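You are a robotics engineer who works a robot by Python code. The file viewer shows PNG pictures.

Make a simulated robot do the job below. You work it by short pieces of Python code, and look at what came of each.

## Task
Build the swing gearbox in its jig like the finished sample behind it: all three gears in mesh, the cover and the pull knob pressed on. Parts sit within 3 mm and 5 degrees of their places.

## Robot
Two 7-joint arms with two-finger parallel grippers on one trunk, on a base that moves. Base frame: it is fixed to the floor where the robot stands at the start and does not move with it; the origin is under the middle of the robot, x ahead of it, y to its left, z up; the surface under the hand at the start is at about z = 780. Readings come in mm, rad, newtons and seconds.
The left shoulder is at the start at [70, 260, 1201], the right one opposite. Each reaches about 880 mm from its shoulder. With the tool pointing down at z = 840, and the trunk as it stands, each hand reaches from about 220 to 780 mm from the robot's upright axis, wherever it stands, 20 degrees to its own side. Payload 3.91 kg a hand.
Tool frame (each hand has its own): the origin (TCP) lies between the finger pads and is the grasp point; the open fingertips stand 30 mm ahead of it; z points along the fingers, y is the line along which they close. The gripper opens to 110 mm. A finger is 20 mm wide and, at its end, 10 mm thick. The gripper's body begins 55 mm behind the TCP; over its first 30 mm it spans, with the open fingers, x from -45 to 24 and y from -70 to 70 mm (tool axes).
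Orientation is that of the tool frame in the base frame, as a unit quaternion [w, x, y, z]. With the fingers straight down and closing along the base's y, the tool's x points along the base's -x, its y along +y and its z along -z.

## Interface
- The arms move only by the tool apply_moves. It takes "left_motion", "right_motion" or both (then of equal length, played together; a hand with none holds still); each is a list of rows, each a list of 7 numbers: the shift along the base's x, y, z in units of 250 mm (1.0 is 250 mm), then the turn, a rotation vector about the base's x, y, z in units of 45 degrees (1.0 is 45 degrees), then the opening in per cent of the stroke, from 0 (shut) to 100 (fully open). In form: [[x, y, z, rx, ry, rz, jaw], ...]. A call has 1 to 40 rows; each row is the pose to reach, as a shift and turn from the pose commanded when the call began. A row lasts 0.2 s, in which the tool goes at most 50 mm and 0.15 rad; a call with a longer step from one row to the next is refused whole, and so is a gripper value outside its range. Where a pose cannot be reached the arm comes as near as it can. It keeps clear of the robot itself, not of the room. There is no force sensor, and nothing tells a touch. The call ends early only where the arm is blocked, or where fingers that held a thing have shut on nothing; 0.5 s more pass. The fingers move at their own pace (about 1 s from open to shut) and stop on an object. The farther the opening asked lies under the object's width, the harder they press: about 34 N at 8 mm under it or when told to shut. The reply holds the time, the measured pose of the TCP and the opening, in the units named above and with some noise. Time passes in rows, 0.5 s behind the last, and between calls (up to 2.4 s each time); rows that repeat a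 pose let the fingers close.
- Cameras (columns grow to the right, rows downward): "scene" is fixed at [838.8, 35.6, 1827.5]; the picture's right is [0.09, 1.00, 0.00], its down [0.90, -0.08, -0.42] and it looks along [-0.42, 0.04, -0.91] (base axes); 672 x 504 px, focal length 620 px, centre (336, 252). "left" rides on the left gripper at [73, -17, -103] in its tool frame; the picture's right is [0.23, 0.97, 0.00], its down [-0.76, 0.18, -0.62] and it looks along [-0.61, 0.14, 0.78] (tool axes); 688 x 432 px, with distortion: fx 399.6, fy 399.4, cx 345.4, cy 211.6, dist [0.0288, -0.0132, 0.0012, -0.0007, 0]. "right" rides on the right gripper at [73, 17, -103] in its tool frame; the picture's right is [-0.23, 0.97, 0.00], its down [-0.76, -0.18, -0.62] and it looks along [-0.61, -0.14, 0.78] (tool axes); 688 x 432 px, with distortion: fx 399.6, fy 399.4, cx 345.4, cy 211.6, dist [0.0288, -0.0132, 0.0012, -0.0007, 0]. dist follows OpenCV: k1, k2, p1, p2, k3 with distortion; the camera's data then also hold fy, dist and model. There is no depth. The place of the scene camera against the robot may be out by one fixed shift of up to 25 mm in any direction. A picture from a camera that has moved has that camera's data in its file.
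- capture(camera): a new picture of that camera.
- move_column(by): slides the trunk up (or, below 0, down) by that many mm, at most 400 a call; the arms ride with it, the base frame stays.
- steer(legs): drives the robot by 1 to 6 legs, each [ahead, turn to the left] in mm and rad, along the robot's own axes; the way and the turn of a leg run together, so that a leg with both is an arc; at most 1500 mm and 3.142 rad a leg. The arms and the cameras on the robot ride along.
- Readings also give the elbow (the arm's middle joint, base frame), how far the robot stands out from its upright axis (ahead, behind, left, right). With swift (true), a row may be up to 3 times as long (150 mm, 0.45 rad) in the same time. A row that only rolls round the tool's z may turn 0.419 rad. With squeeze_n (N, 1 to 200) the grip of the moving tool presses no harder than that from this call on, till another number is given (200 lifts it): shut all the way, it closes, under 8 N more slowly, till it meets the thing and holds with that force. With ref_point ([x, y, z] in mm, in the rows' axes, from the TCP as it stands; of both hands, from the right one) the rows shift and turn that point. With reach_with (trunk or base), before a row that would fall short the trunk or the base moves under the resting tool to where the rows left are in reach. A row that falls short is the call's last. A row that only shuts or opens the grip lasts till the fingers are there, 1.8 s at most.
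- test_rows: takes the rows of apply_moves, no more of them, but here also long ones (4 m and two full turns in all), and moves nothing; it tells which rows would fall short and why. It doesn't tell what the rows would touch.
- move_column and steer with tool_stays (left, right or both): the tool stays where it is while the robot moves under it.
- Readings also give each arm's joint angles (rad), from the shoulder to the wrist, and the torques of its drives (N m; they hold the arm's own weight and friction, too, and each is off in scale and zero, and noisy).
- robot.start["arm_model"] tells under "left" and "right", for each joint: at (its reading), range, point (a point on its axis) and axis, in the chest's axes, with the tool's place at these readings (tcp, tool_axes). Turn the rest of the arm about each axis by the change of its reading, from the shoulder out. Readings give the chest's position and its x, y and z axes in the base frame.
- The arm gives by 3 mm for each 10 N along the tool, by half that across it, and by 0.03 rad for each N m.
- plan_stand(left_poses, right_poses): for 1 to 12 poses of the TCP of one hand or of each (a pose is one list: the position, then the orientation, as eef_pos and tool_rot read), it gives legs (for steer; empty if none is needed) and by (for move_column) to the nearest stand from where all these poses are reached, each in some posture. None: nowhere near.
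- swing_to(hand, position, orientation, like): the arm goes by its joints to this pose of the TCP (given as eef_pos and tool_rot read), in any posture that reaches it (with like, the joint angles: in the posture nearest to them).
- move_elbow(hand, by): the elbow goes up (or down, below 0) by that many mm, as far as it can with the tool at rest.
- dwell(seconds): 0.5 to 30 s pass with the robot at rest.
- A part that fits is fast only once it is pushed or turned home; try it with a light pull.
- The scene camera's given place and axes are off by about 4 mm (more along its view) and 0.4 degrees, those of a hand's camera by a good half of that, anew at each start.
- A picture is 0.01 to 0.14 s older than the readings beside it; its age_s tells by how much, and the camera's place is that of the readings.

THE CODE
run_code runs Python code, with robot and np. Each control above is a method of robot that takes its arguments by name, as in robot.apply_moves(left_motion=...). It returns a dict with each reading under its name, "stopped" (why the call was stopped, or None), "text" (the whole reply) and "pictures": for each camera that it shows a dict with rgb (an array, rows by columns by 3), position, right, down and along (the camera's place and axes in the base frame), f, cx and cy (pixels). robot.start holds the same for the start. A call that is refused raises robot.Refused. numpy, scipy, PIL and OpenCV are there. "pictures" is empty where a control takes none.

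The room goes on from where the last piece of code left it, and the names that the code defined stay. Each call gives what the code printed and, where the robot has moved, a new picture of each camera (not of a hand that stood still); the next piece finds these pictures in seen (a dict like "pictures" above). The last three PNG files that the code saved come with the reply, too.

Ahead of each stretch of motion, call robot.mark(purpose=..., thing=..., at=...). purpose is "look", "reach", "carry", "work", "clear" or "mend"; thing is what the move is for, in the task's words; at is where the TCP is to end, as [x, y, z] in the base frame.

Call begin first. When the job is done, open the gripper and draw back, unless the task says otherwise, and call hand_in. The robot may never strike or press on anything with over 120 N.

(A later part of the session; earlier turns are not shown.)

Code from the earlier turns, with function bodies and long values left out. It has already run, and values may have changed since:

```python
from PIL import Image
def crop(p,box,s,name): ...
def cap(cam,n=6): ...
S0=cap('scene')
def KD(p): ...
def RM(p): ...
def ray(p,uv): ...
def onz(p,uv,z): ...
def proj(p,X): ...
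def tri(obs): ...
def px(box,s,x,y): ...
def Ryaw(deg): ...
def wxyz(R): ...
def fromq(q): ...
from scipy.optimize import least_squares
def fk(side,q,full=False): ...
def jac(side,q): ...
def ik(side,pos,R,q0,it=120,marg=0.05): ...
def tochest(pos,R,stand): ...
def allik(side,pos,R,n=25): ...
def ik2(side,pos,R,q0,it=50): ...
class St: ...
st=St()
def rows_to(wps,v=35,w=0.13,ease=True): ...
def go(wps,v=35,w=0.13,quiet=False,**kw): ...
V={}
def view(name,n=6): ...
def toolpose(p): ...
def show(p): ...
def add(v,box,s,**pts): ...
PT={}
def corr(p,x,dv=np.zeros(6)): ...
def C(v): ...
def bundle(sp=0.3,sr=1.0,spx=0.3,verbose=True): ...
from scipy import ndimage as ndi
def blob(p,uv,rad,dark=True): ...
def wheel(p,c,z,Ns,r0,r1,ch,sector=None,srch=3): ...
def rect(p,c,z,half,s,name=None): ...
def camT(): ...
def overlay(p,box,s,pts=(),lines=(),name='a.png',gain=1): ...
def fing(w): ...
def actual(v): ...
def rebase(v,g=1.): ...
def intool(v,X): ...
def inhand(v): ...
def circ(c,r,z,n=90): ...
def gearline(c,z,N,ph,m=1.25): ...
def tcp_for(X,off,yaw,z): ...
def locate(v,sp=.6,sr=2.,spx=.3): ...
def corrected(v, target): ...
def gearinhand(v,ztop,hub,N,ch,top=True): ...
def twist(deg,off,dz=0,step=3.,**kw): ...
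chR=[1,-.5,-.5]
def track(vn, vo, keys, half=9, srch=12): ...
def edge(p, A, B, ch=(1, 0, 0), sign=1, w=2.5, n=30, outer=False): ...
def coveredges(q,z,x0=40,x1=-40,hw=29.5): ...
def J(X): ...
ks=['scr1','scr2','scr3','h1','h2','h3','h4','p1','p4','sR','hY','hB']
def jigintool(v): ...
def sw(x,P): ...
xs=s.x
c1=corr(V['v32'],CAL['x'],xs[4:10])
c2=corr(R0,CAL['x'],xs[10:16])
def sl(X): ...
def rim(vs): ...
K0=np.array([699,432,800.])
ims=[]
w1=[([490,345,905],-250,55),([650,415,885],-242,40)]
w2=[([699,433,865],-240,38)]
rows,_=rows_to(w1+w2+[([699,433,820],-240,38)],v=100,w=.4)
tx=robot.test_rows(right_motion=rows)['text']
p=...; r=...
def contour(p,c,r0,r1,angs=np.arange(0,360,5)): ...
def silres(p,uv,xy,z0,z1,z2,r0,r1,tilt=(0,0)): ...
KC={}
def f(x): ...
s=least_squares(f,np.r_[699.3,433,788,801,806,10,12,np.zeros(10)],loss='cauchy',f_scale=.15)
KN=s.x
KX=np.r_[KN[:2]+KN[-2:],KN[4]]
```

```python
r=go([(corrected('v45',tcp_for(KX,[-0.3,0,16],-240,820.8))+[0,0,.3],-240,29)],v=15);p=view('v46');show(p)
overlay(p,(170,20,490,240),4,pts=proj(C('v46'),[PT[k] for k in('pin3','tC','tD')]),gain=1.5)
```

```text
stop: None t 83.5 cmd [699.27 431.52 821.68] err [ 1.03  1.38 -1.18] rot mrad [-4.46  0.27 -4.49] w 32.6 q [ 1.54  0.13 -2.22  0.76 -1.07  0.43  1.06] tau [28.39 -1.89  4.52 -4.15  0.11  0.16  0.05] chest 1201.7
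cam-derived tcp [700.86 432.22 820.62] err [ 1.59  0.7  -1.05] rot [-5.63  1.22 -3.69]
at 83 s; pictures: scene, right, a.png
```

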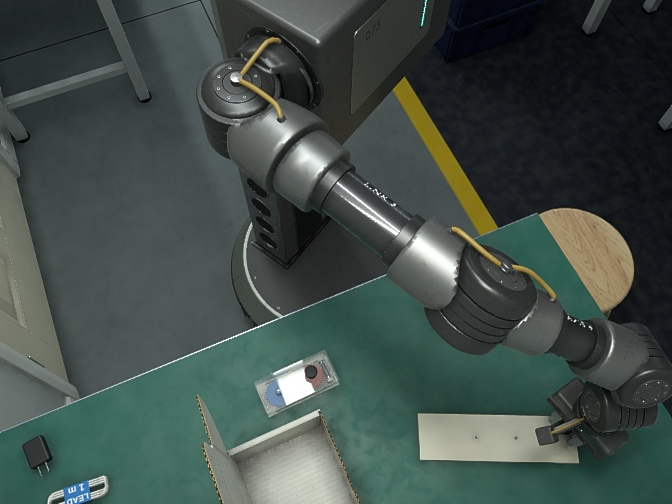

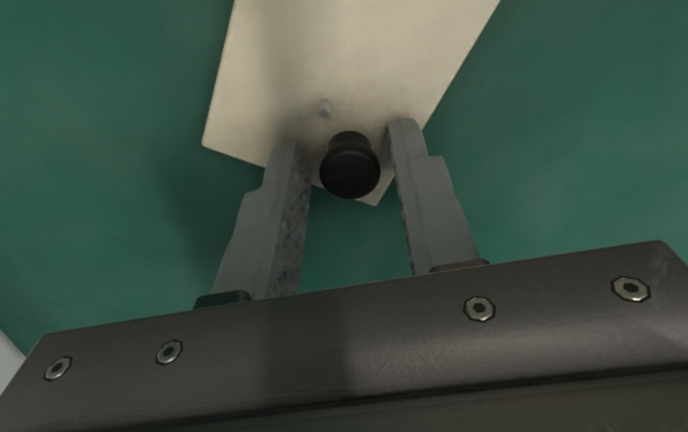

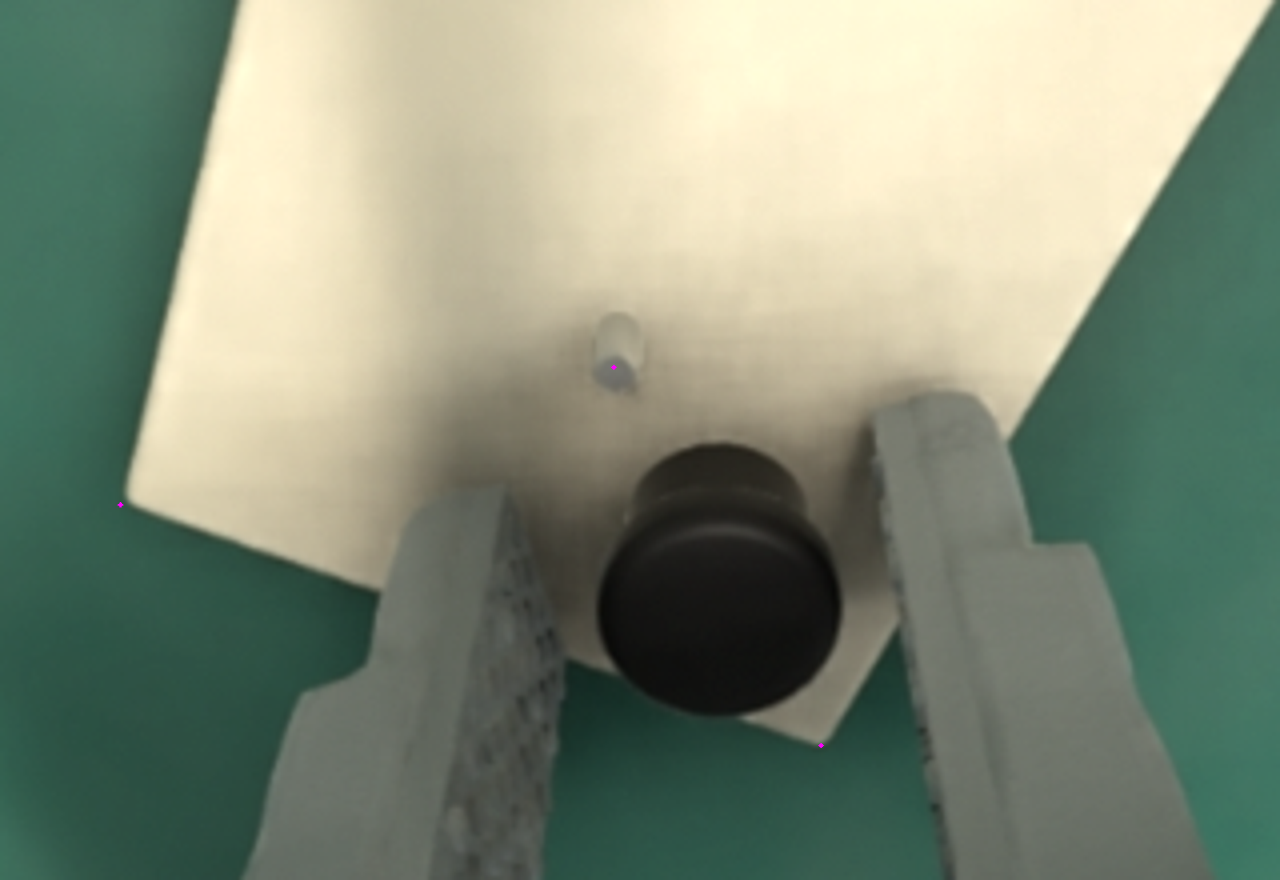

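```python
add('v46',(170,20),4,pin3=(616,377),tC=(822,747),tD=(124,502));locate('v46');kz=intool('v46',KX);print('by tray',kz)
def knobinhand(v,angs=np.arange(0,360,5),zfix=None,tilt=False):
    q=inhand(v);uv=contour(q,np.array([348,168.]),22,44,angs);D=np.array([ray(q,a)[1] for a in uv])
    def f(x):
        z=x[2] if zfix is None else zfix
        return np.r_[silres(q,D,x[:2],z+KN[4]-KN[2],z+KN[4]-KN[3],z,KN[5],KN[6],x[3:5] if tilt else (0,0)),x[3:5]*.01,(x[2]-16)*1e-4]
    s=least_squares(f,[0,0,16,0,0],loss='cauchy',f_scale=.15);print(v,'knob',s.x[:3],'foot',s.x[:2]+s.x[3:5]*16.5,'res',np.median(abs(s.fun)).round(2));return s.x
k0=knobinhand('v46');knobinhand('v46',zfix=kz[2],tilt=True)
AN=np.r_[np.arange(50,135,3),np.arange(235,310,3)]
r=go([(None,None,0)]);view('v47');knobinhand('v47',AN,zfix=kz[2],tilt=True)
robot.mark(purpose='carry',thing='pull knob',at=[455,301,874])
offK=np.array([-0.6,0,33.]);h=tcp_for(PT['sR'],offK,-240,PT['sR'][2]+33+7)-[0.25,0.4,0]
r=go([(st.p+[-3,-1,30],None,0),([660,410,890],None,0),([495,315,907],None,0),(h+[8,2,9],None,0),(h+[0,0,4],None,0),(h,None,0)]);p=view('v48');show(p)
knobinhand('v48',AN,zfix=kz[2],tilt=True)
overlay(p,(215,0,475,260),5,pts=proj(C('v48'),[PT[k] for k in ks]),gain=1.3)
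```

```text
v46 tcp [701.09 431.78 820.94] err [ 1.82  0.26 -0.74] rot [-4.58 -0.12 -1.63] res [ 0.06 -1.56 -0.11  0.09  0.02  1.04]
by tray [-0.93  0.44 16.12]
v46 knob [-0.7   0.68 15.86] foot [-0.7   0.68] res 0.06
v46 knob [-0.91  0.65 16.  ] foot [-0.79  0.63] res 0.06
stop: None t 84.2 cmd [699.27 431.52 821.68] err [0.43 0.18 1.12] rot mrad [-4.46  0.27 -4.49] w 20.2 q [ 1.54  0.13 -2.22  0.76 -1.07  0.43  1.07] tau [28.17 -2.42  4.35 -4.47  0.04  0.26  0.04] chest 1201.7
v47 knob [-1.14  0.35 16.  ] foot [-15.67  -3.53] res 0.14
stop: None t 87.0 cmd [455.16 300.47 891.61] err [ 1.74  1.93 -1.11] rot mrad [-4.46  0.27 -4.49] w 20.2 q [ 1.73  0.3  -1.98  2.15 -1.19 -0.06  2.11] tau [20.71 -1.49  6.98 -0.85  0.13  0.17  0.06] chest 1201.9
cam-derived tcp [456.96 301.61 891.46] err [ 1.8   1.13 -0.15] rot [-3.22 -0.42 -5.49]
v48 knob [-1.73 -0.01 16.  ] foot [-1.54  0.01] res 0.03
at 87 s; pictures: scene, right, a.png
```

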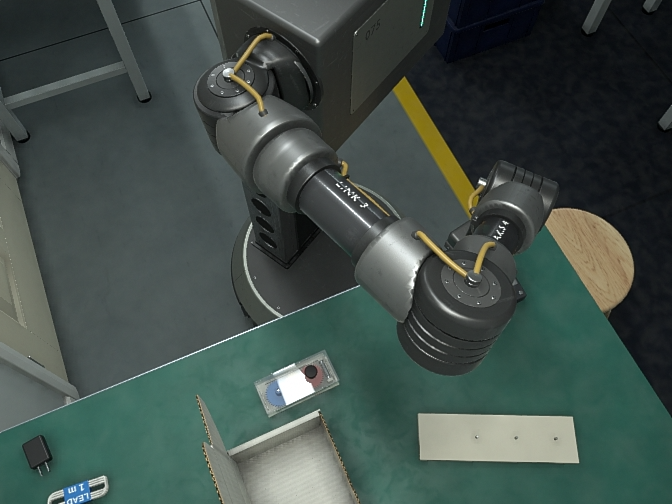

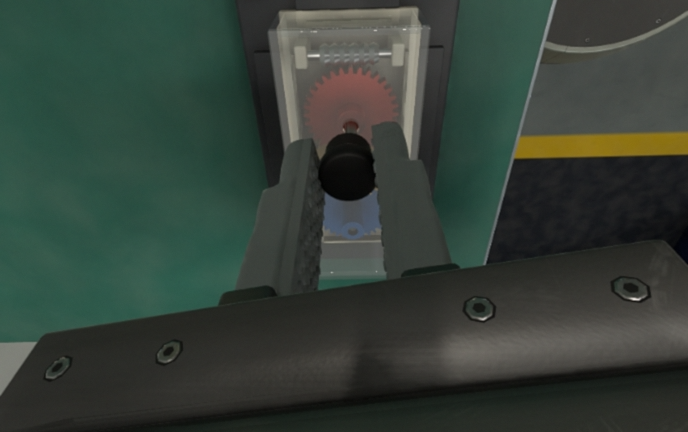

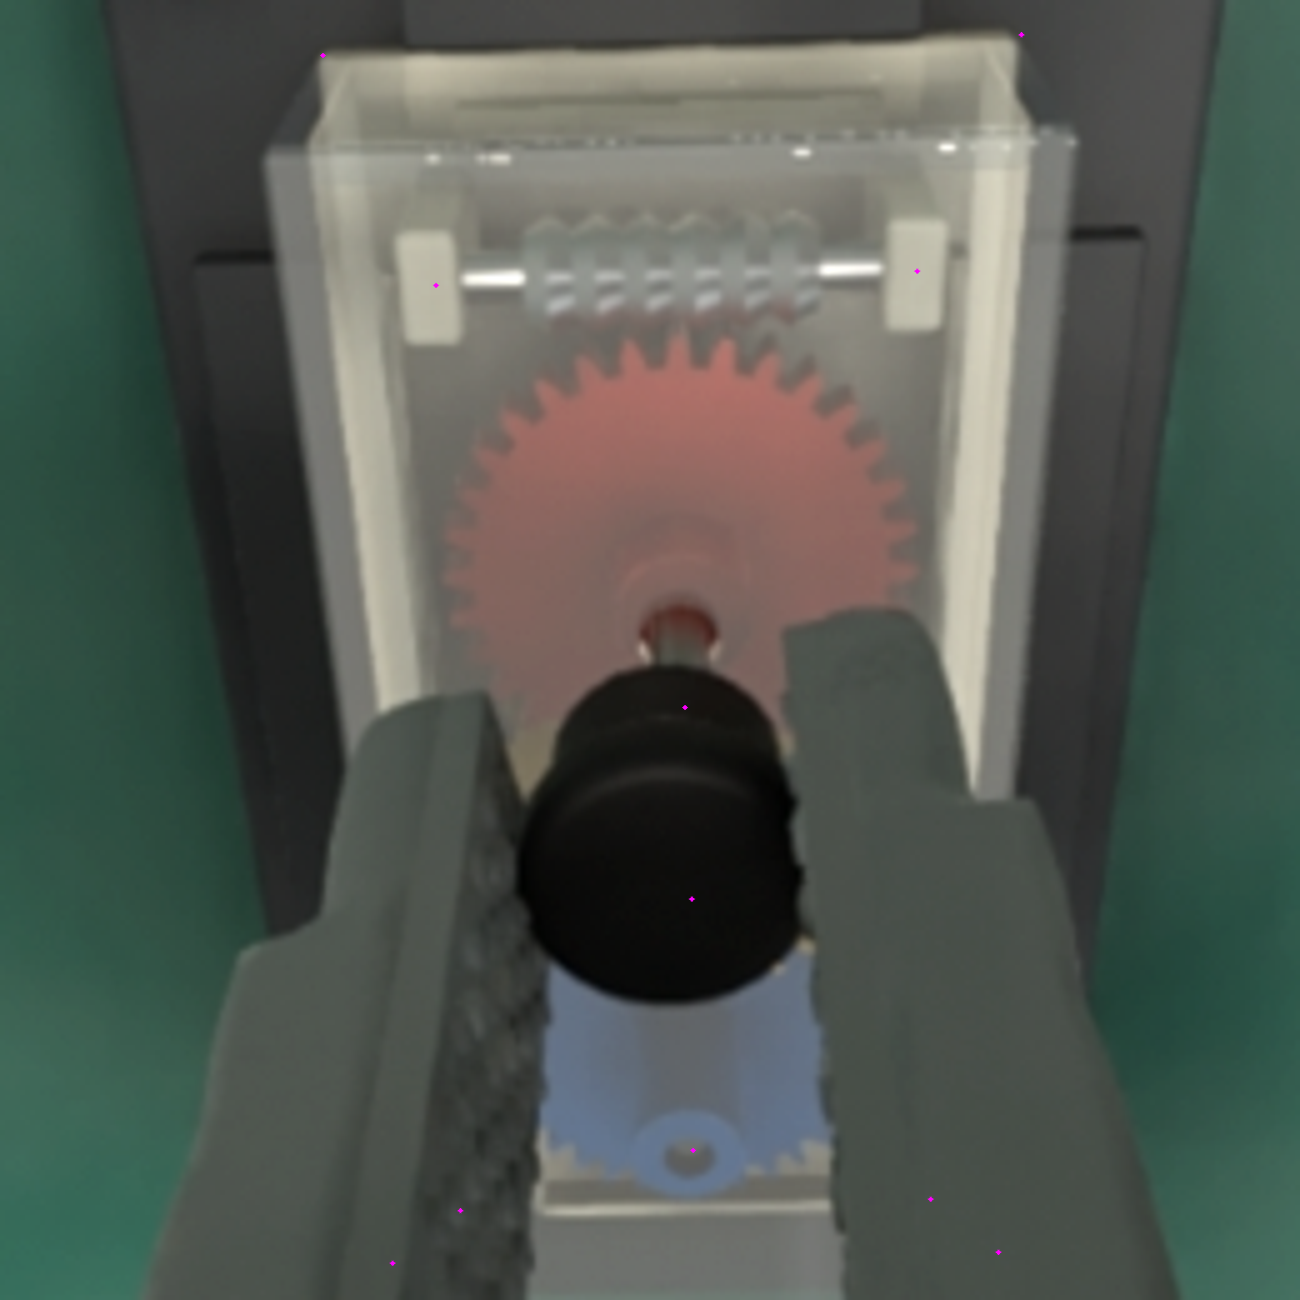

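```python
add('v48',(215,0),5,p4=(430,289),p1=(916,275),h4=(319,55),h1=(1018,35),hB=(689,1158));locate('v48');print(intool('v48',PT['sR']),intool('v48',PT['bR']))
AN2=np.r_[np.arange(42,140,3),np.arange(232,312,3)]
for v in('v46','v48'):knobinhand(v,AN2);knobinhand(v,AN2,zfix=16.0)
q=inhand('v48');print('hole',onz(q,px((215,0),5,680,635),intool('v48',[*PT['sR'][:2],837.3])[2]))
Image.fromarray(np.hstack([overlay(V[v],(308,120,390,210),5,name=None,gain=2.5,lines=[proj(q,circ((-1.6,0),10.73,16.1)),proj(q,circ((-1.6,0),8.68,32.4))]) for v in('v46','v47','v48')])).save('a.png')
```

```text
v48 tcp [456.61 301.65 890.34] err [ 1.45  1.18 -1.27] rot [-3.63 -0.22 -4.59] res [ 0.15 -0.21 -0.23 -0.18 -0.34  0.31  0.35  0.3   0.11 -0.28]
[-0.65  1.37 38.73] [-0.78  1.34 76.02]
v46 knob [-0.64  0.73 15.76] foot [-0.64  0.73] res 0.05
v46 knob [-0.78  0.71 16.  ] foot [-0.78  0.71] res 0.05
v48 knob [-1.2   0.08 15.41] foot [-1.2   0.08] res 0.03
v48 knob [-1.57 -0.01 16.  ] foot [-1.57 -0.01] res 0.06
hole [-1.    1.34 53.04]
at 87 s; pictures: a.png
```

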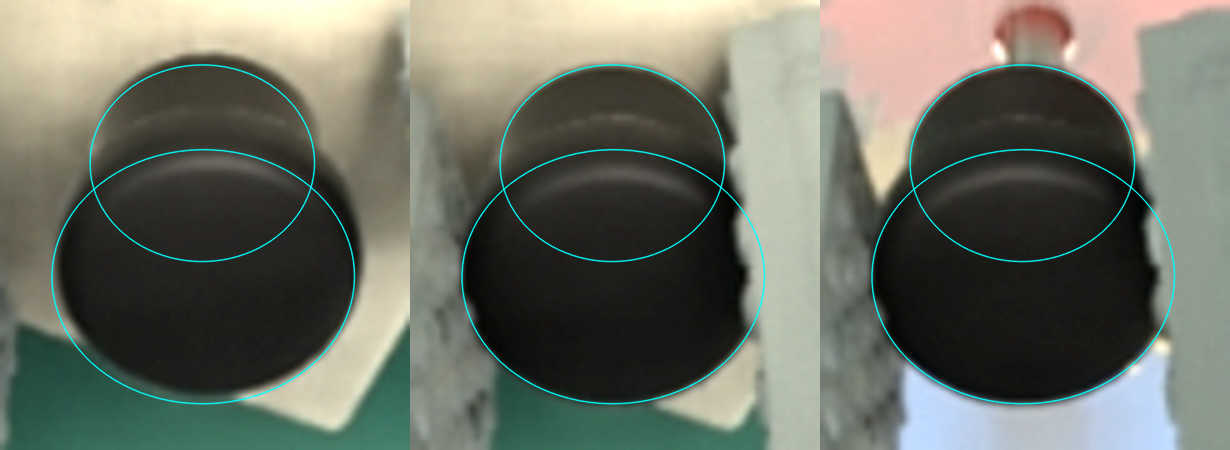

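```python
d=st.R.apply([0.8,1.45,0])
r=go([(st.p+d+[0,0,-2],None,0),(st.p+d+[0,0,-9],None,0)],v=2.);p=view('v49');show(p)
track('v49','v48',['p1','p4','h1','h4','hB']);print(intool('v49',PT['sR']),intool('v49',PT['bR']));knobinhand('v49',AN2,zfix=15.8,tilt=True)
overlay(p,(235,0,465,270),4,gain=1.3)
```

```text
stop: None t 88.7 cmd [454.3  299.06 882.61] err [1.4  1.44 0.69] rot mrad [-3.73 -2.46 -4.49] w 20.2 q [ 1.71  0.3  -1.99  2.14 -1.19 -0.08  2.11] tau [20.06 -2.96  7.4  -0.46  0.48  0.27  0.08] chest 1201.9
cam-derived tcp [454.7  299.62 882.13] err [ 0.39  0.56 -0.48] rot [-5.51 -3.34 -3.24]
v49 tcp [455.34 300.15 881.97] err [ 1.03  1.09 -0.64] rot [-5.9  -3.55 -4.68] res [-0.35  0.21 -0.03  0.19  0.15 -0.18  0.22 -0.18 -0.08 -0.05]
[-1.41 -0.42 30.35] [-1.67 -0.38 67.64]
v49 knob [-1.48  0.01 16.  ] foot [-1.38  0.04] res 0.03
at 89 s; pictures: scene, right, a.png
```

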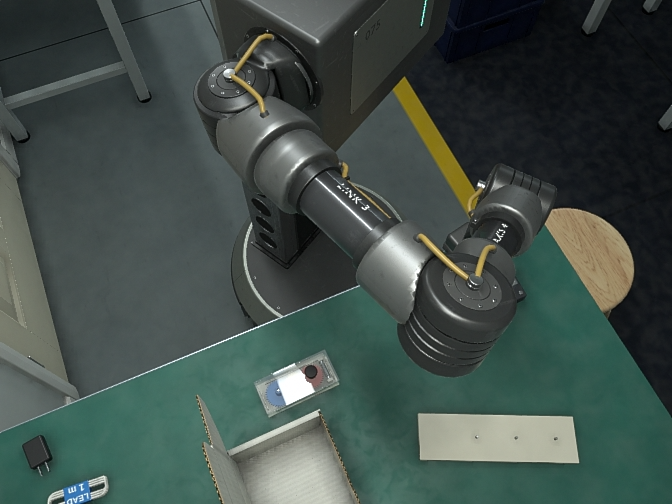

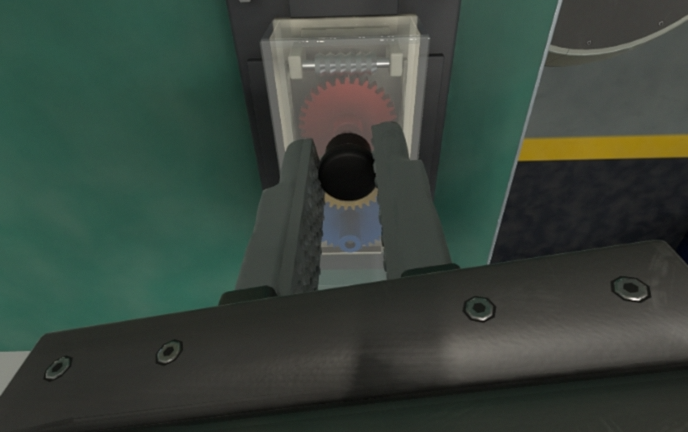

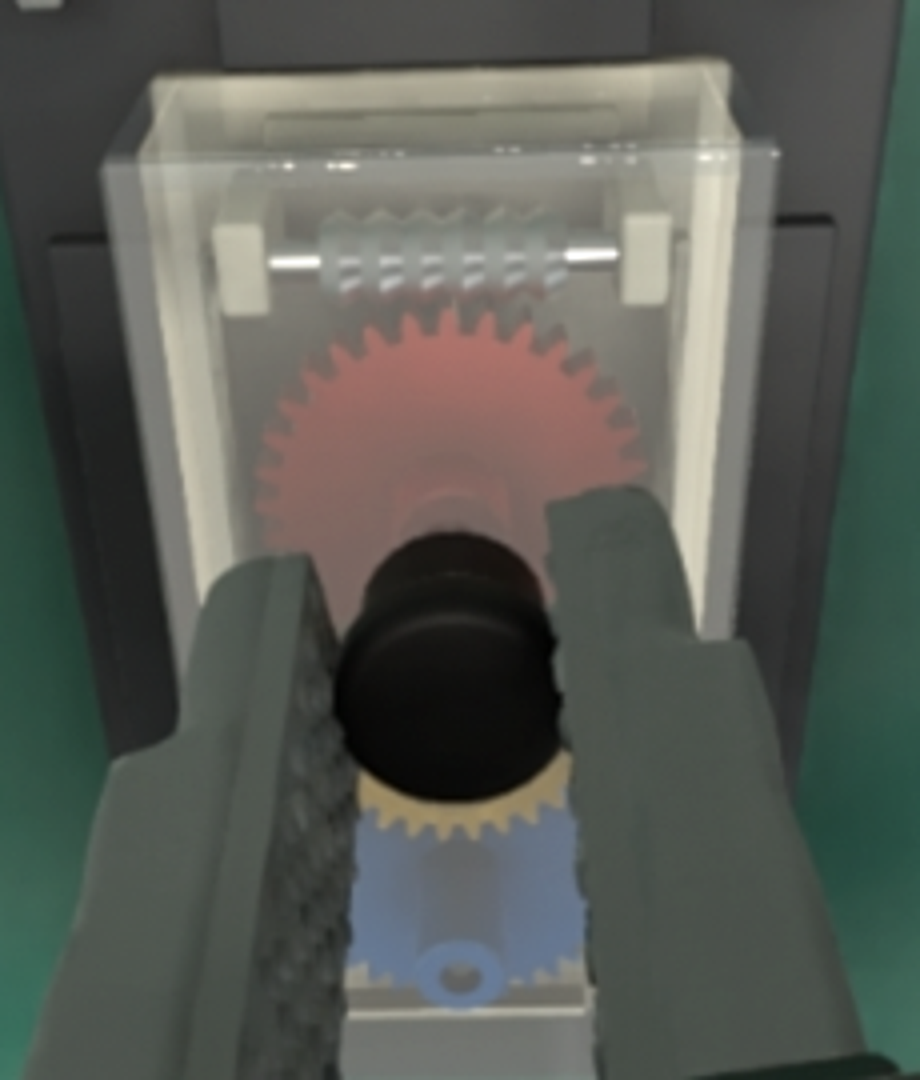

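```python
robot.mark(purpose='work',thing='press the pull knob on',at=[455,300,873])
d=st.R.apply([0,-0.25,0])
r=go([(st.p+d+[0,0,-2],None,0),(st.p+d+[0,0,-9],None,0)],v=2.);p=view('v50');show(p)
track('v50','v49',['p1','p4','h1','h4','hB']);print(intool('v50',PT['sR']),intool('v50',PT['bR']));knobinhand('v50',AN2,zfix=15.8,tilt=True)
overlay(p,(235,0,465,280),4,gain=1.3)
```

```text
stop: None t 90.1 cmd [454.52 299.18 873.61] err [0.18 2.52 1.69] rot mrad [-4.46  0.27 -4.49] w 20.2 q [ 1.69  0.3  -1.99  2.13 -1.18 -0.1   2.1 ] tau [19.36 -2.82  6.33 -1.21  0.23  0.15  0.03] chest 1201.9
cam-derived tcp [455.98 299.83 875.24] err [1.46 0.65 1.62] rot [-4.47 -2.05 -3.42]
v50 tcp [455.59 300.16 874.75] err [1.07 0.98 1.14] rot [-4.29 -2.38 -2.59] res [ 0.14  0.02  0.22 -0.04 -0.1  -0.2  -0.11  0.34 -0.17 -0.11]
[-1.42 -0.2  23.13] [-1.62 -0.17 60.42]
v50 knob [-1.49  0.01 16.  ] foot [-1.39  0.04] res 0.03
at 90 s; pictures: scene, right, a.png
```

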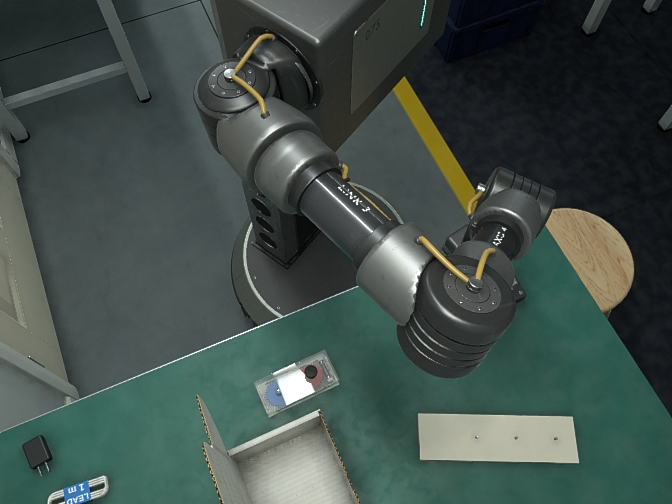

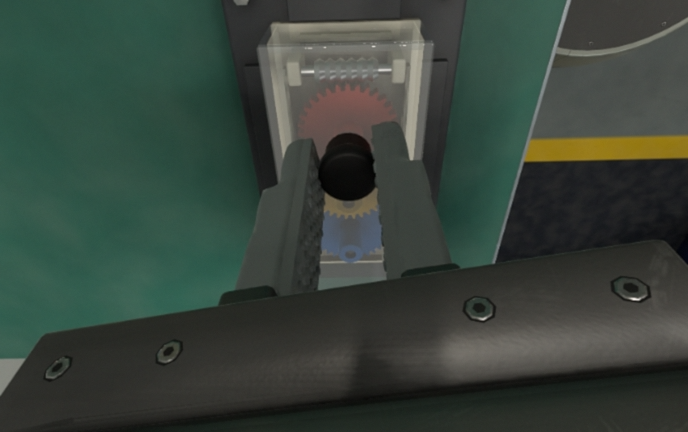

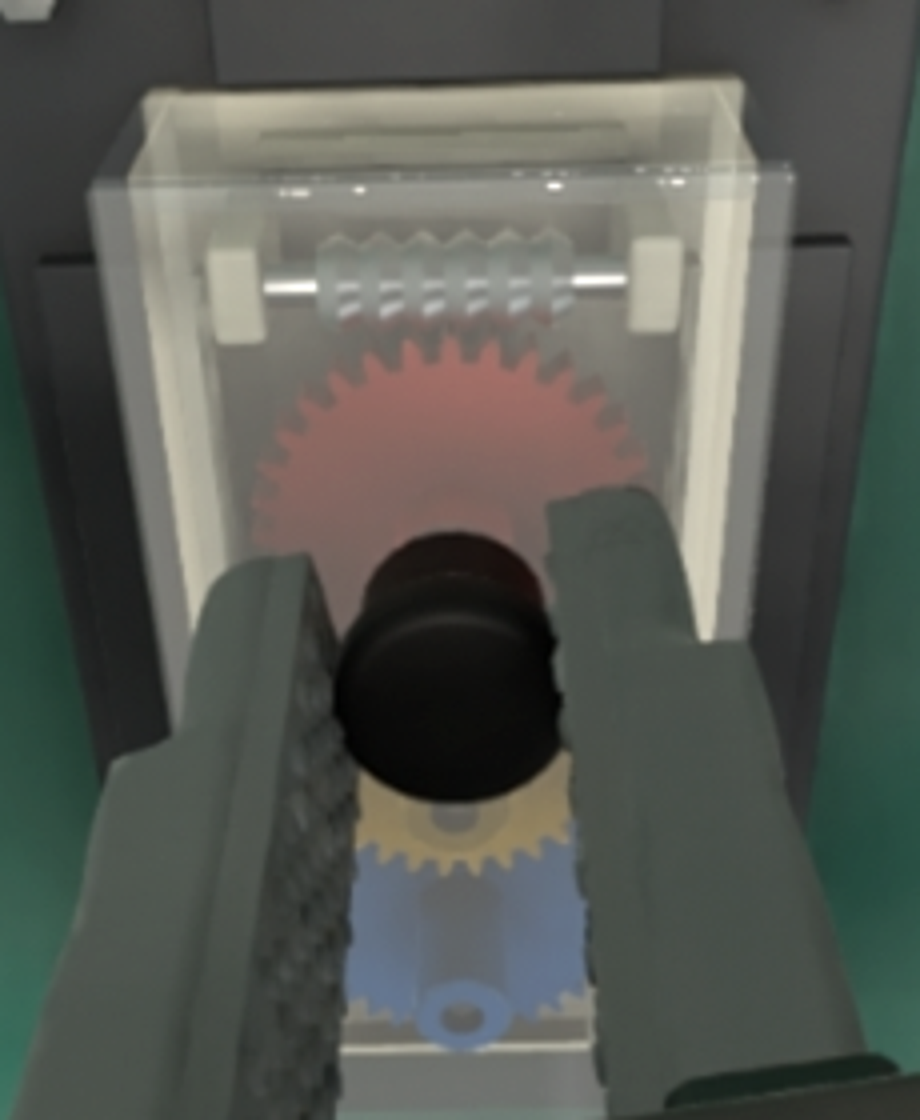

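```python
r=go([(st.p+[0,0,-10],None,0)],v=2.);p=view('v51');show(p)
track('v51','v50',['p1','p4','h1','h4','hB']);print(intool('v51',PT['sR']),intool('v51',PT['bR']));knobinhand('v51',AN2,zfix=15.8,tilt=True);knobinhand('v51',AN2)
# the sample's knob, measured with the same outline model
for c,rr in((c1,(12,32)),(c2,(6,17))):
    ax=sw(xs,[0,0,854.]);uv=contour(c,proj(c,ax),*rr);D=np.array([ray(c,a)[1] for a in uv])
    s=least_squares(lambda z:silres(c,D,ax[:2],z[0]+KN[2]-KN[4],z[0]+KN[3]-KN[4],z[0],KN[5],KN[6]),[ax[2]+3],loss='cauchy',f_scale=.2);print('sample knob cap',s.x-xs[2],np.median(abs(s.fun)))
print('mine',actual('v51')[0][2]-15.8)
```

```text
stop: None t 91.2 cmd [454.52 299.18 863.61] err [ 1.08  2.52 10.39] rot mrad [-0.27 -4.46 -6.22] w 20.2 q [ 1.68  0.3  -1.99  2.12 -1.19 -0.11  2.09] tau [ 9.52 -4.1   3.12 -1.35  1.58  0.2   0.  ] chest 1202.7
cam-derived tcp [455.05 300.29 872.54] err [0.53 1.11 8.93] rot [-1.77 -6.15 -2.66]
v51 tcp [455.68 299.82 873.74] err [ 1.16  0.64 10.13] rot [-2.31 -6.45 -3.85] res [-0.02  0.08 -0.17  0.13  0.08  0.17 -0.04 -0.61  0.16  0.08]
[-1.76 -0.19 22.12] [-1.97  0.01 59.41]
v51 knob [-1.48  0.   16.  ] foot [-1.4   0.02] res 0.03
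v51 knob [-1.23  0.06 15.46] foot [-1.23  0.06] res 0.03
sample knob cap [857.75] 0.05254287846892325
sample knob cap [857.62] 0.08752855835760975
mine 857.9421260253646
at 91 s; pictures: scene
```

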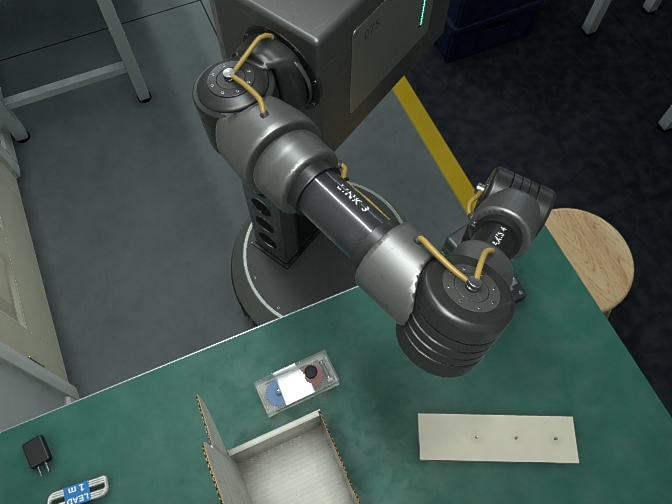

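```python
robot.mark(purpose='work',thing='light pull on the knob',at=[455,300,876])
r=go([([st.p[0],st.p[1],874.5],None,0),([st.p[0],st.p[1],876],None,0),([st.p[0],st.p[1],877.5],None,0)],v=5);p=view('v52');show(p)
track('v52','v51',['p1','p4','h1','h4','hB']);print(intool('v52',PT['sR']),intool('v52',PT['bR']));knobinhand('v52',AN2,zfix=15.8,tilt=True)
Image.fromarray(np.clip(128+3*(V['v52']['rgb'].astype(int)-V['v51']['rgb']),0,255).astype(np.uint8)).resize((1376,864)).save('a.png')
Image.fromarray(np.hstack([overlay(V[v],(215,0,475,300),2.6,name=None,gain=1.3) for v in('v51','v52')])).save('b.png')
```

```text
stop: None t 92.6 cmd [454.52 299.18 877.5 ] err [ 1.48  2.92 -0.5 ] rot mrad [-9.2  -3.93 -7.22] w 20.2 q [ 1.69  0.3  -1.99  2.13 -1.19 -0.09  2.1 ] tau [21.39 -1.7   7.6  -0.49  0.3   0.23  0.05] chest 1202.3
cam-derived tcp [455.07 299.5  877.  ] err [ 0.55  0.32 -0.5 ] rot [-6.71 -1.06 -3.39]
v52 tcp [455.8  300.04 873.91] err [ 1.28  0.86 -3.59] rot [-5.24 -2.09 -3.68] res [-0.03 -0.36  0.1  -0.4  -0.1   0.36 -0.02  0.38 -0.01 -0.01]
[-1.64 -0.09 22.29] [-1.86 -0.09 59.58]
v52 knob [-1.48  0.01 16.  ] foot [-1.39  0.04] res 0.03
at 93 s; pictures: scene, a.png, b.png
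```

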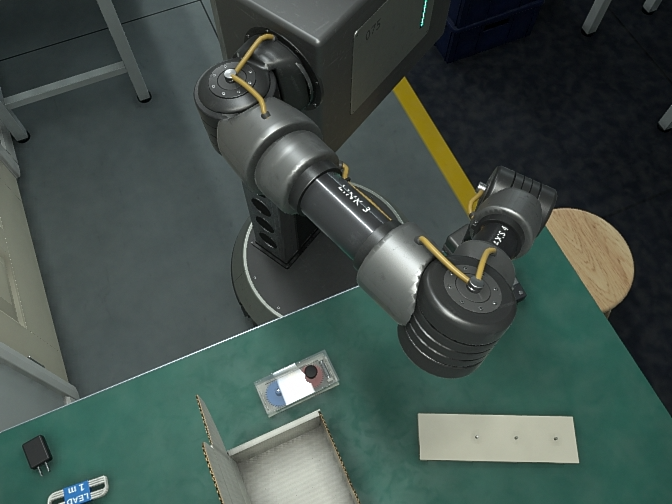

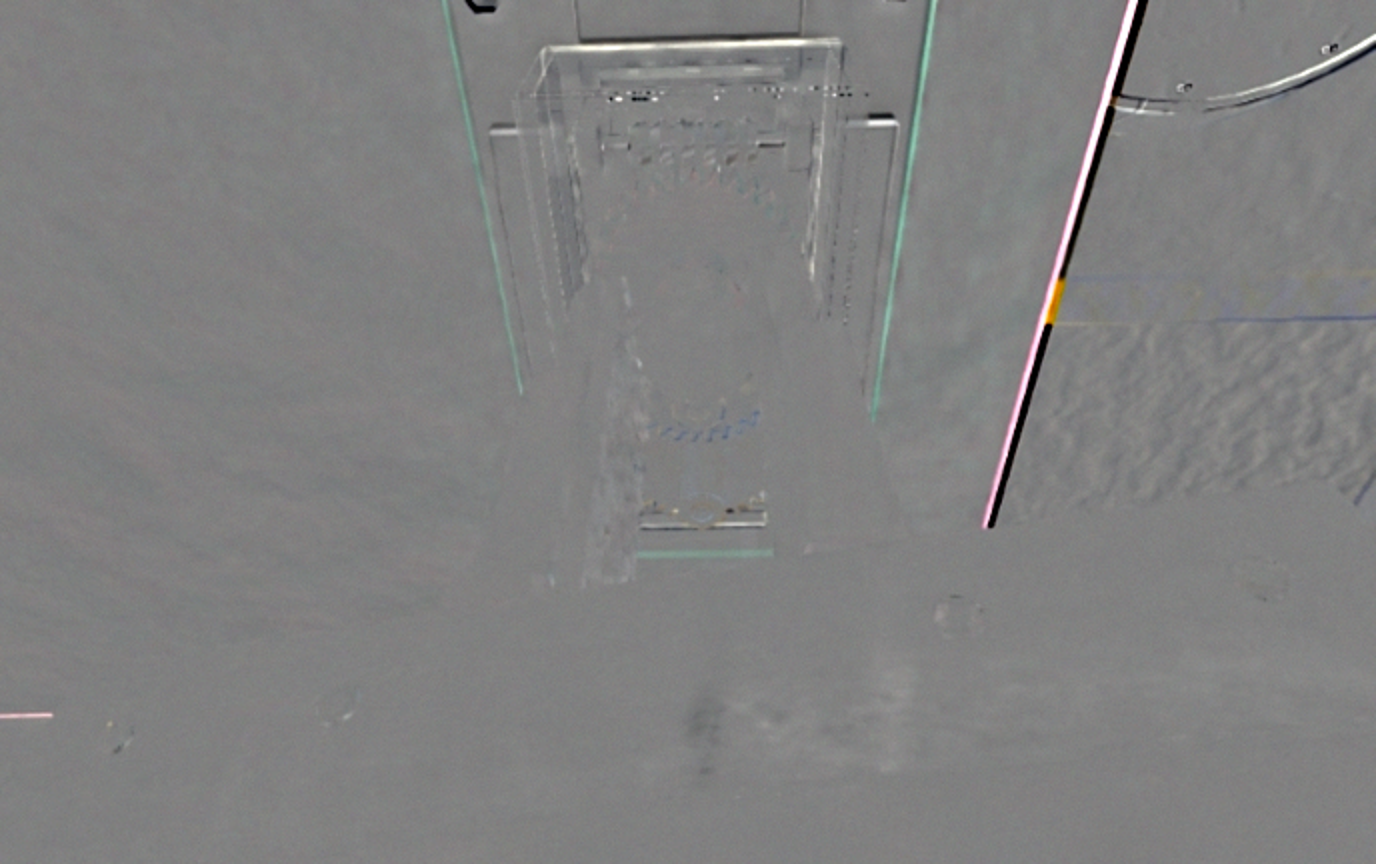

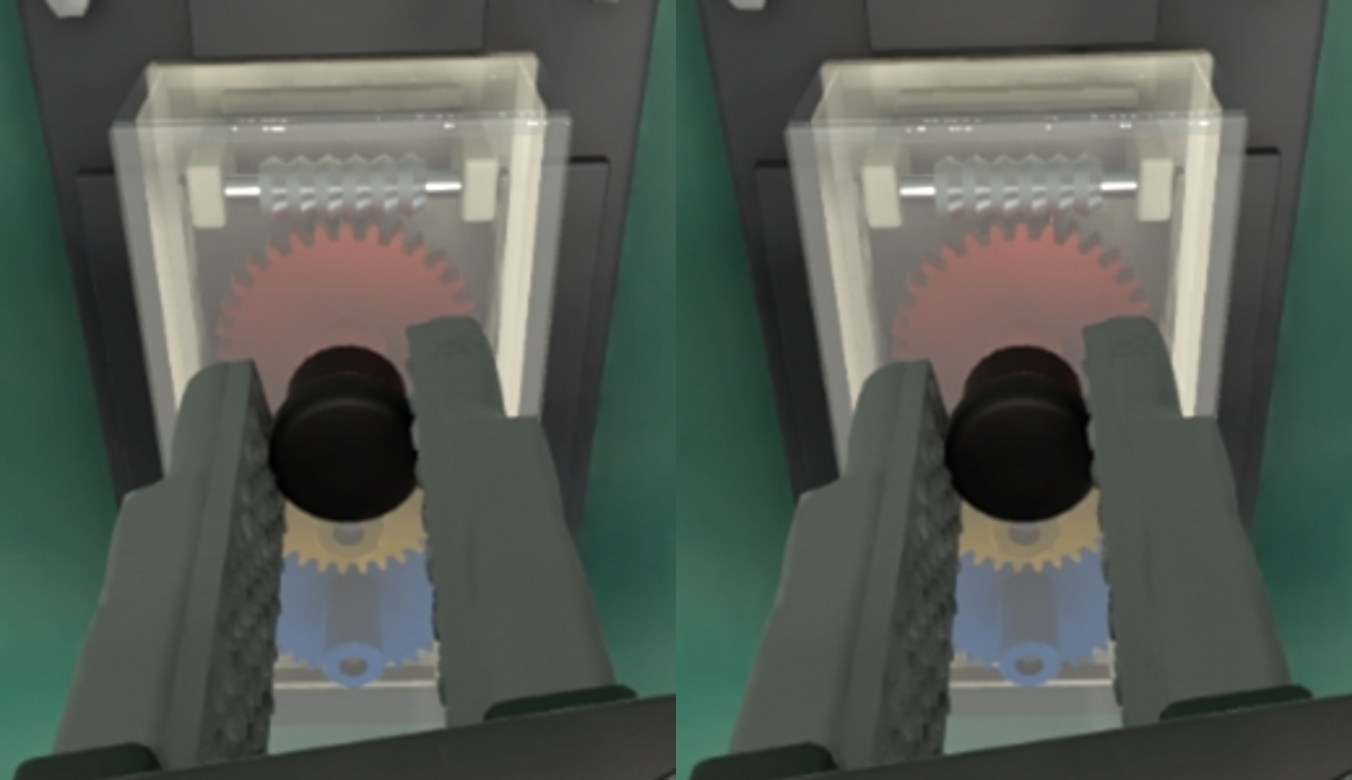

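```python
r=go([([st.p[0],st.p[1],873.6],None,0)],v=1.5)
robot.mark(purpose='clear',thing='pull knob',at=[455,299,1000])
r=go([(None,None,32),(st.p+[0,0,55],None,75)],v=28);p=view('v53')
r=go([(st.p+[0,0,72],None,100)],v=30);view('v54')
overlay(p,(215,0,475,240),5,pts=proj(C('v53'),[PT[k] for k in ks]),gain=1.2)
```

```text
stop: None t 93.4 cmd [454.52 299.18 873.6 ] err [ 1.78  2.62 -1.5 ] rot mrad [-5.47 -1.46 -7.22] w 20.2 q [ 1.68  0.3  -1.99  2.13 -1.19 -0.1   2.09] tau [19.65 -2.18  6.73 -0.87  0.26  0.26 -0.01] chest 1202.4
stop: None t 94.7 cmd [454.52 299.18 928.6 ] err [2.28 1.02 0.9 ] rot mrad [-2.73 -0.73 -7.22] w 82.2 q [ 1.81  0.32 -1.93  2.2  -1.21  0.02  2.15] tau [20.32 -2.43  6.93 -2.07 -0.03  0.38  0.01] chest 1201.8
stop: None t 95.9 cmd [ 454.52  299.18 1000.6 ] err [0.98 1.52 0.3 ] rot mrad [-2.73 -0.73 -7.22] w 110.2 q [ 1.96  0.35 -1.83  2.23 -1.25  0.21  2.18] tau [19.29 -2.67  6.81 -2.97  0.06  0.27  0.03] chest 1201.9
at 96 s; pictures: scene, right, a.png
```

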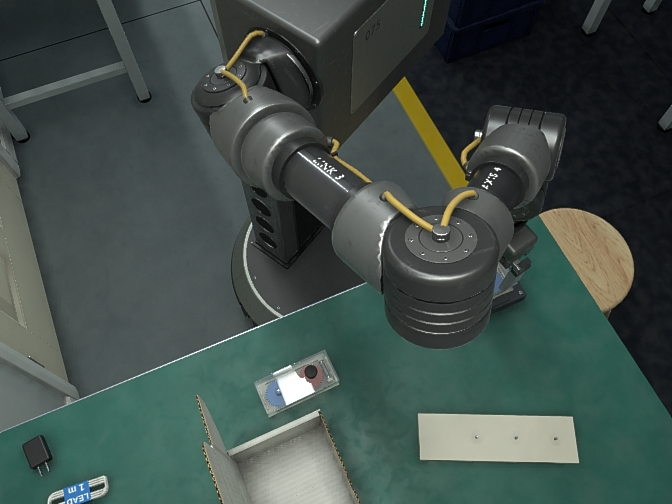

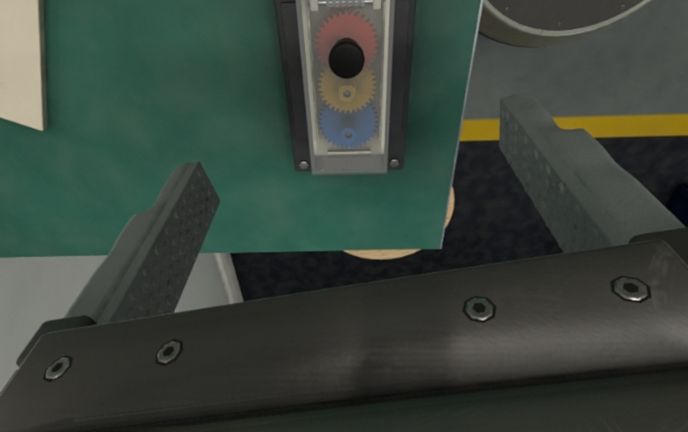

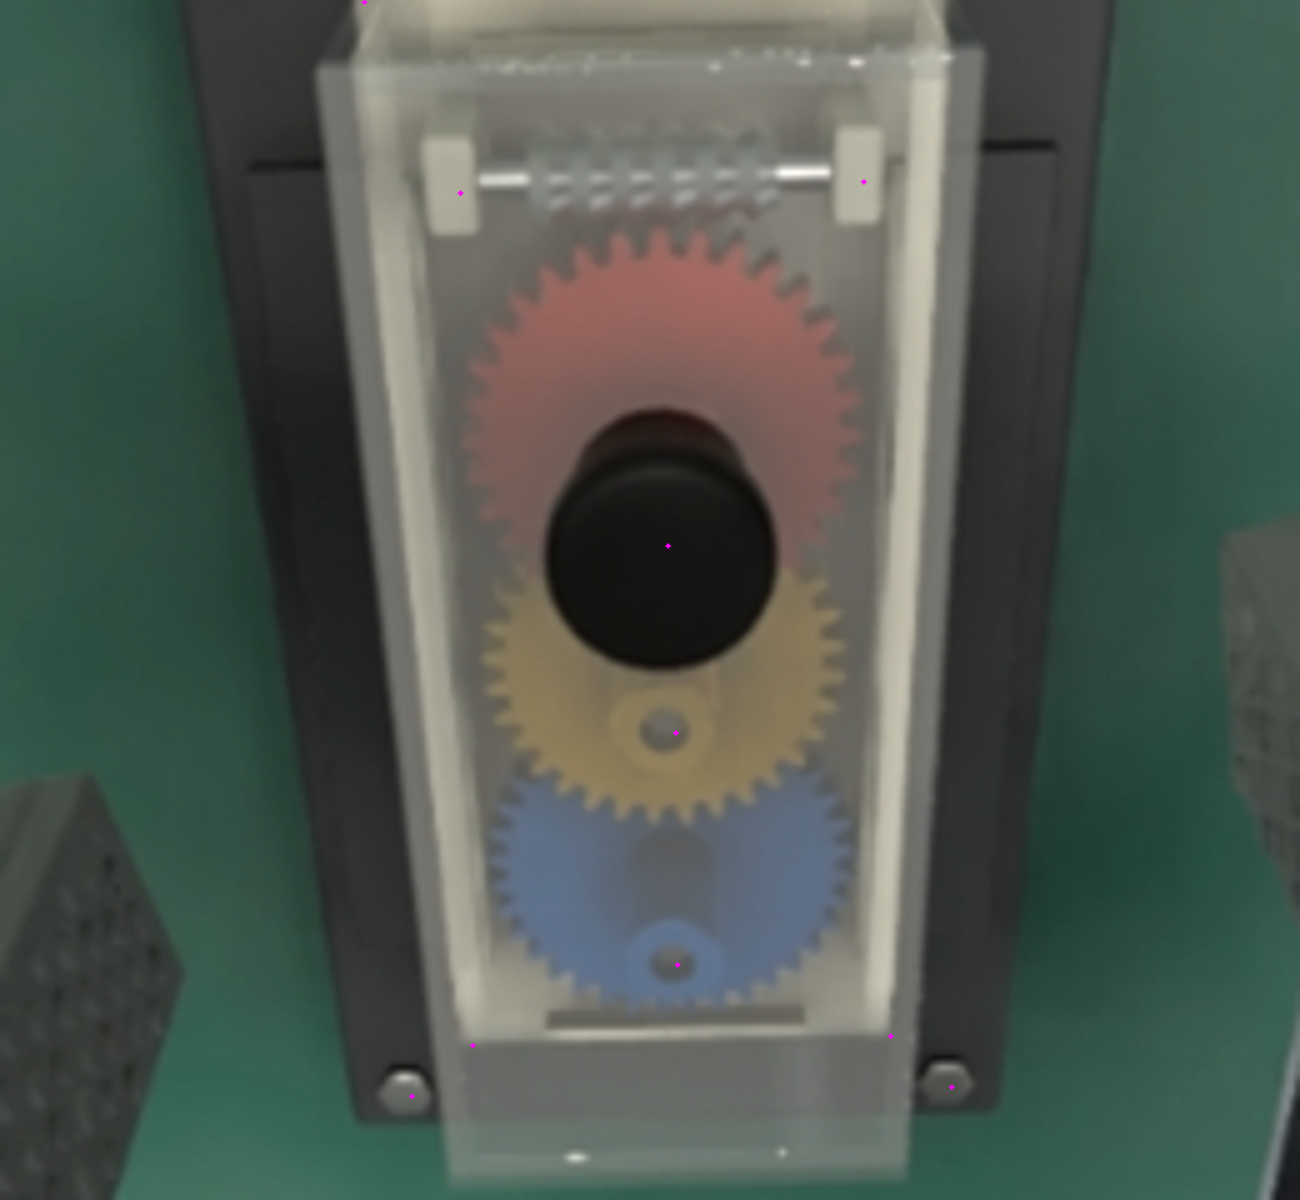

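```python
add('v53',(215,0),5,p4=(452,186),p1=(858,176),hY=(664,731),hB=(673,965),scr2=(948,1085),scr3=(405,1095),h2=(887,1034),h3=(467,1042));locate('v53');c=C('v53')
for a in((314,64),(986,46),(908,1183),(447,1192)):print('cover corner',J(onz(c,px((215,0),5,*a),838.)))
ax=np.r_[PT['sR'][:2],854];uv=contour(c,proj(c,ax),15,38);D=np.array([ray(c,a)[1] for a in uv])
s=least_squares(lambda z:silres(c,D,z[1:],z[0]+KN[2]-KN[4],z[0]+KN[3]-KN[4],z[0],KN[5],KN[6]),[857,*ax[:2]],loss='cauchy',f_scale=.2);print('knob cap z',s.x[0],'offset',s.x[1:]-ax[:2])
for k,z,N,ch in(('sB',814.6,36,[-1,0,1]),('sY',820.4,32,[.5,.5,-1]),('sR',825.9,32,chR)):print(k,wheel(c,PT[k],z,[N],N*.625-.8,N*.625+.5,ch,srch=1.5)['xy']-PT[k][:2])
S2=cap('scene');Image.fromarray(np.vstack([S0['rgb'][330:],S2['rgb'][330:]])).resize((1344,696)).save('a.png')
```

```text
v53 tcp [455.81 298.85 928.5 ] err [ 1.28 -0.33 -0.1 ] rot [-2.24 -0.75 -2.77] res [ 0.02  0.2  -0.12 -0.    1.09 -0.22 -0.26 -0.42 -0.14  0.08  0.18 -0.06 -0.19  0.08 -0.02  0.35]
cover corner [-39.11 -29.71 838.  ]
cover corner [-39.2   29.43 838.  ]
cover corner [ 94.52  30.   838.  ]
cover corner [ 94.73 -29.86 838.  ]
knob cap z 857.998669211429 offset [ 0.14 -0.47]
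sB [-0.06 -0.13]
sY [0.33 0.09]
sR [-0.16 -0.12]
at 96 s; pictures: a.png
```

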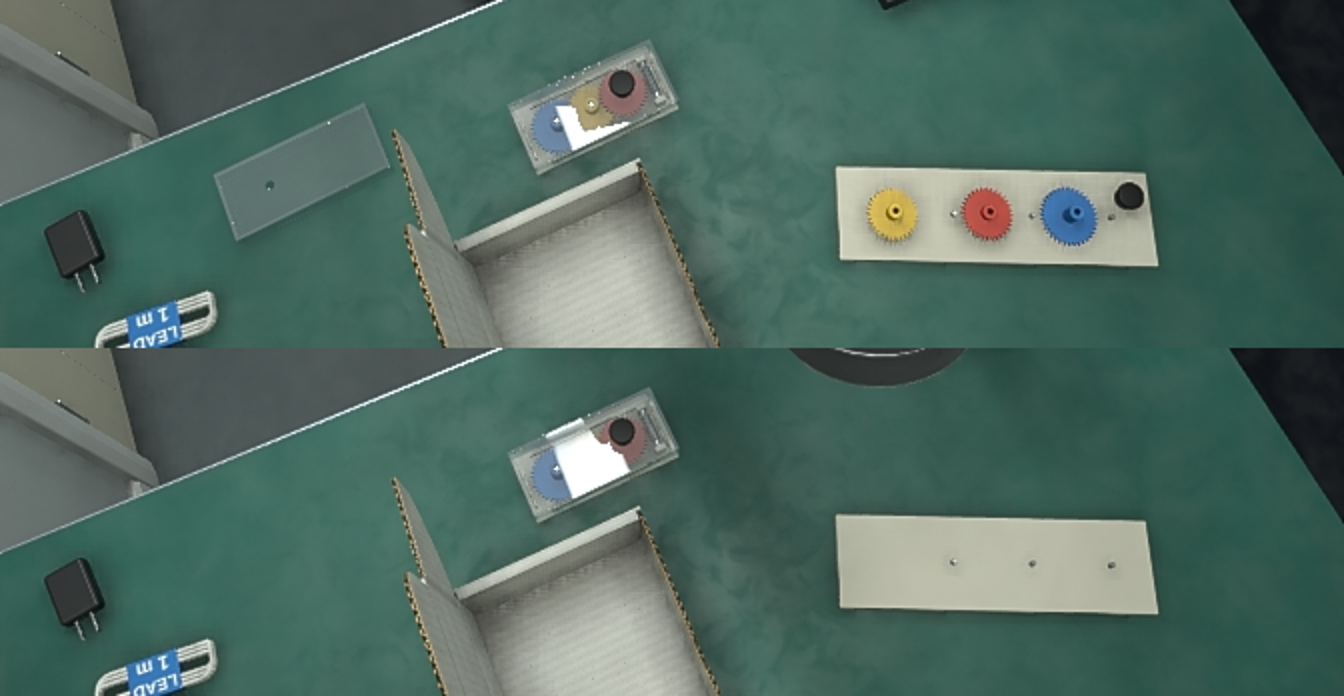

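Request:
hand_in()

```text
Handed in.
```

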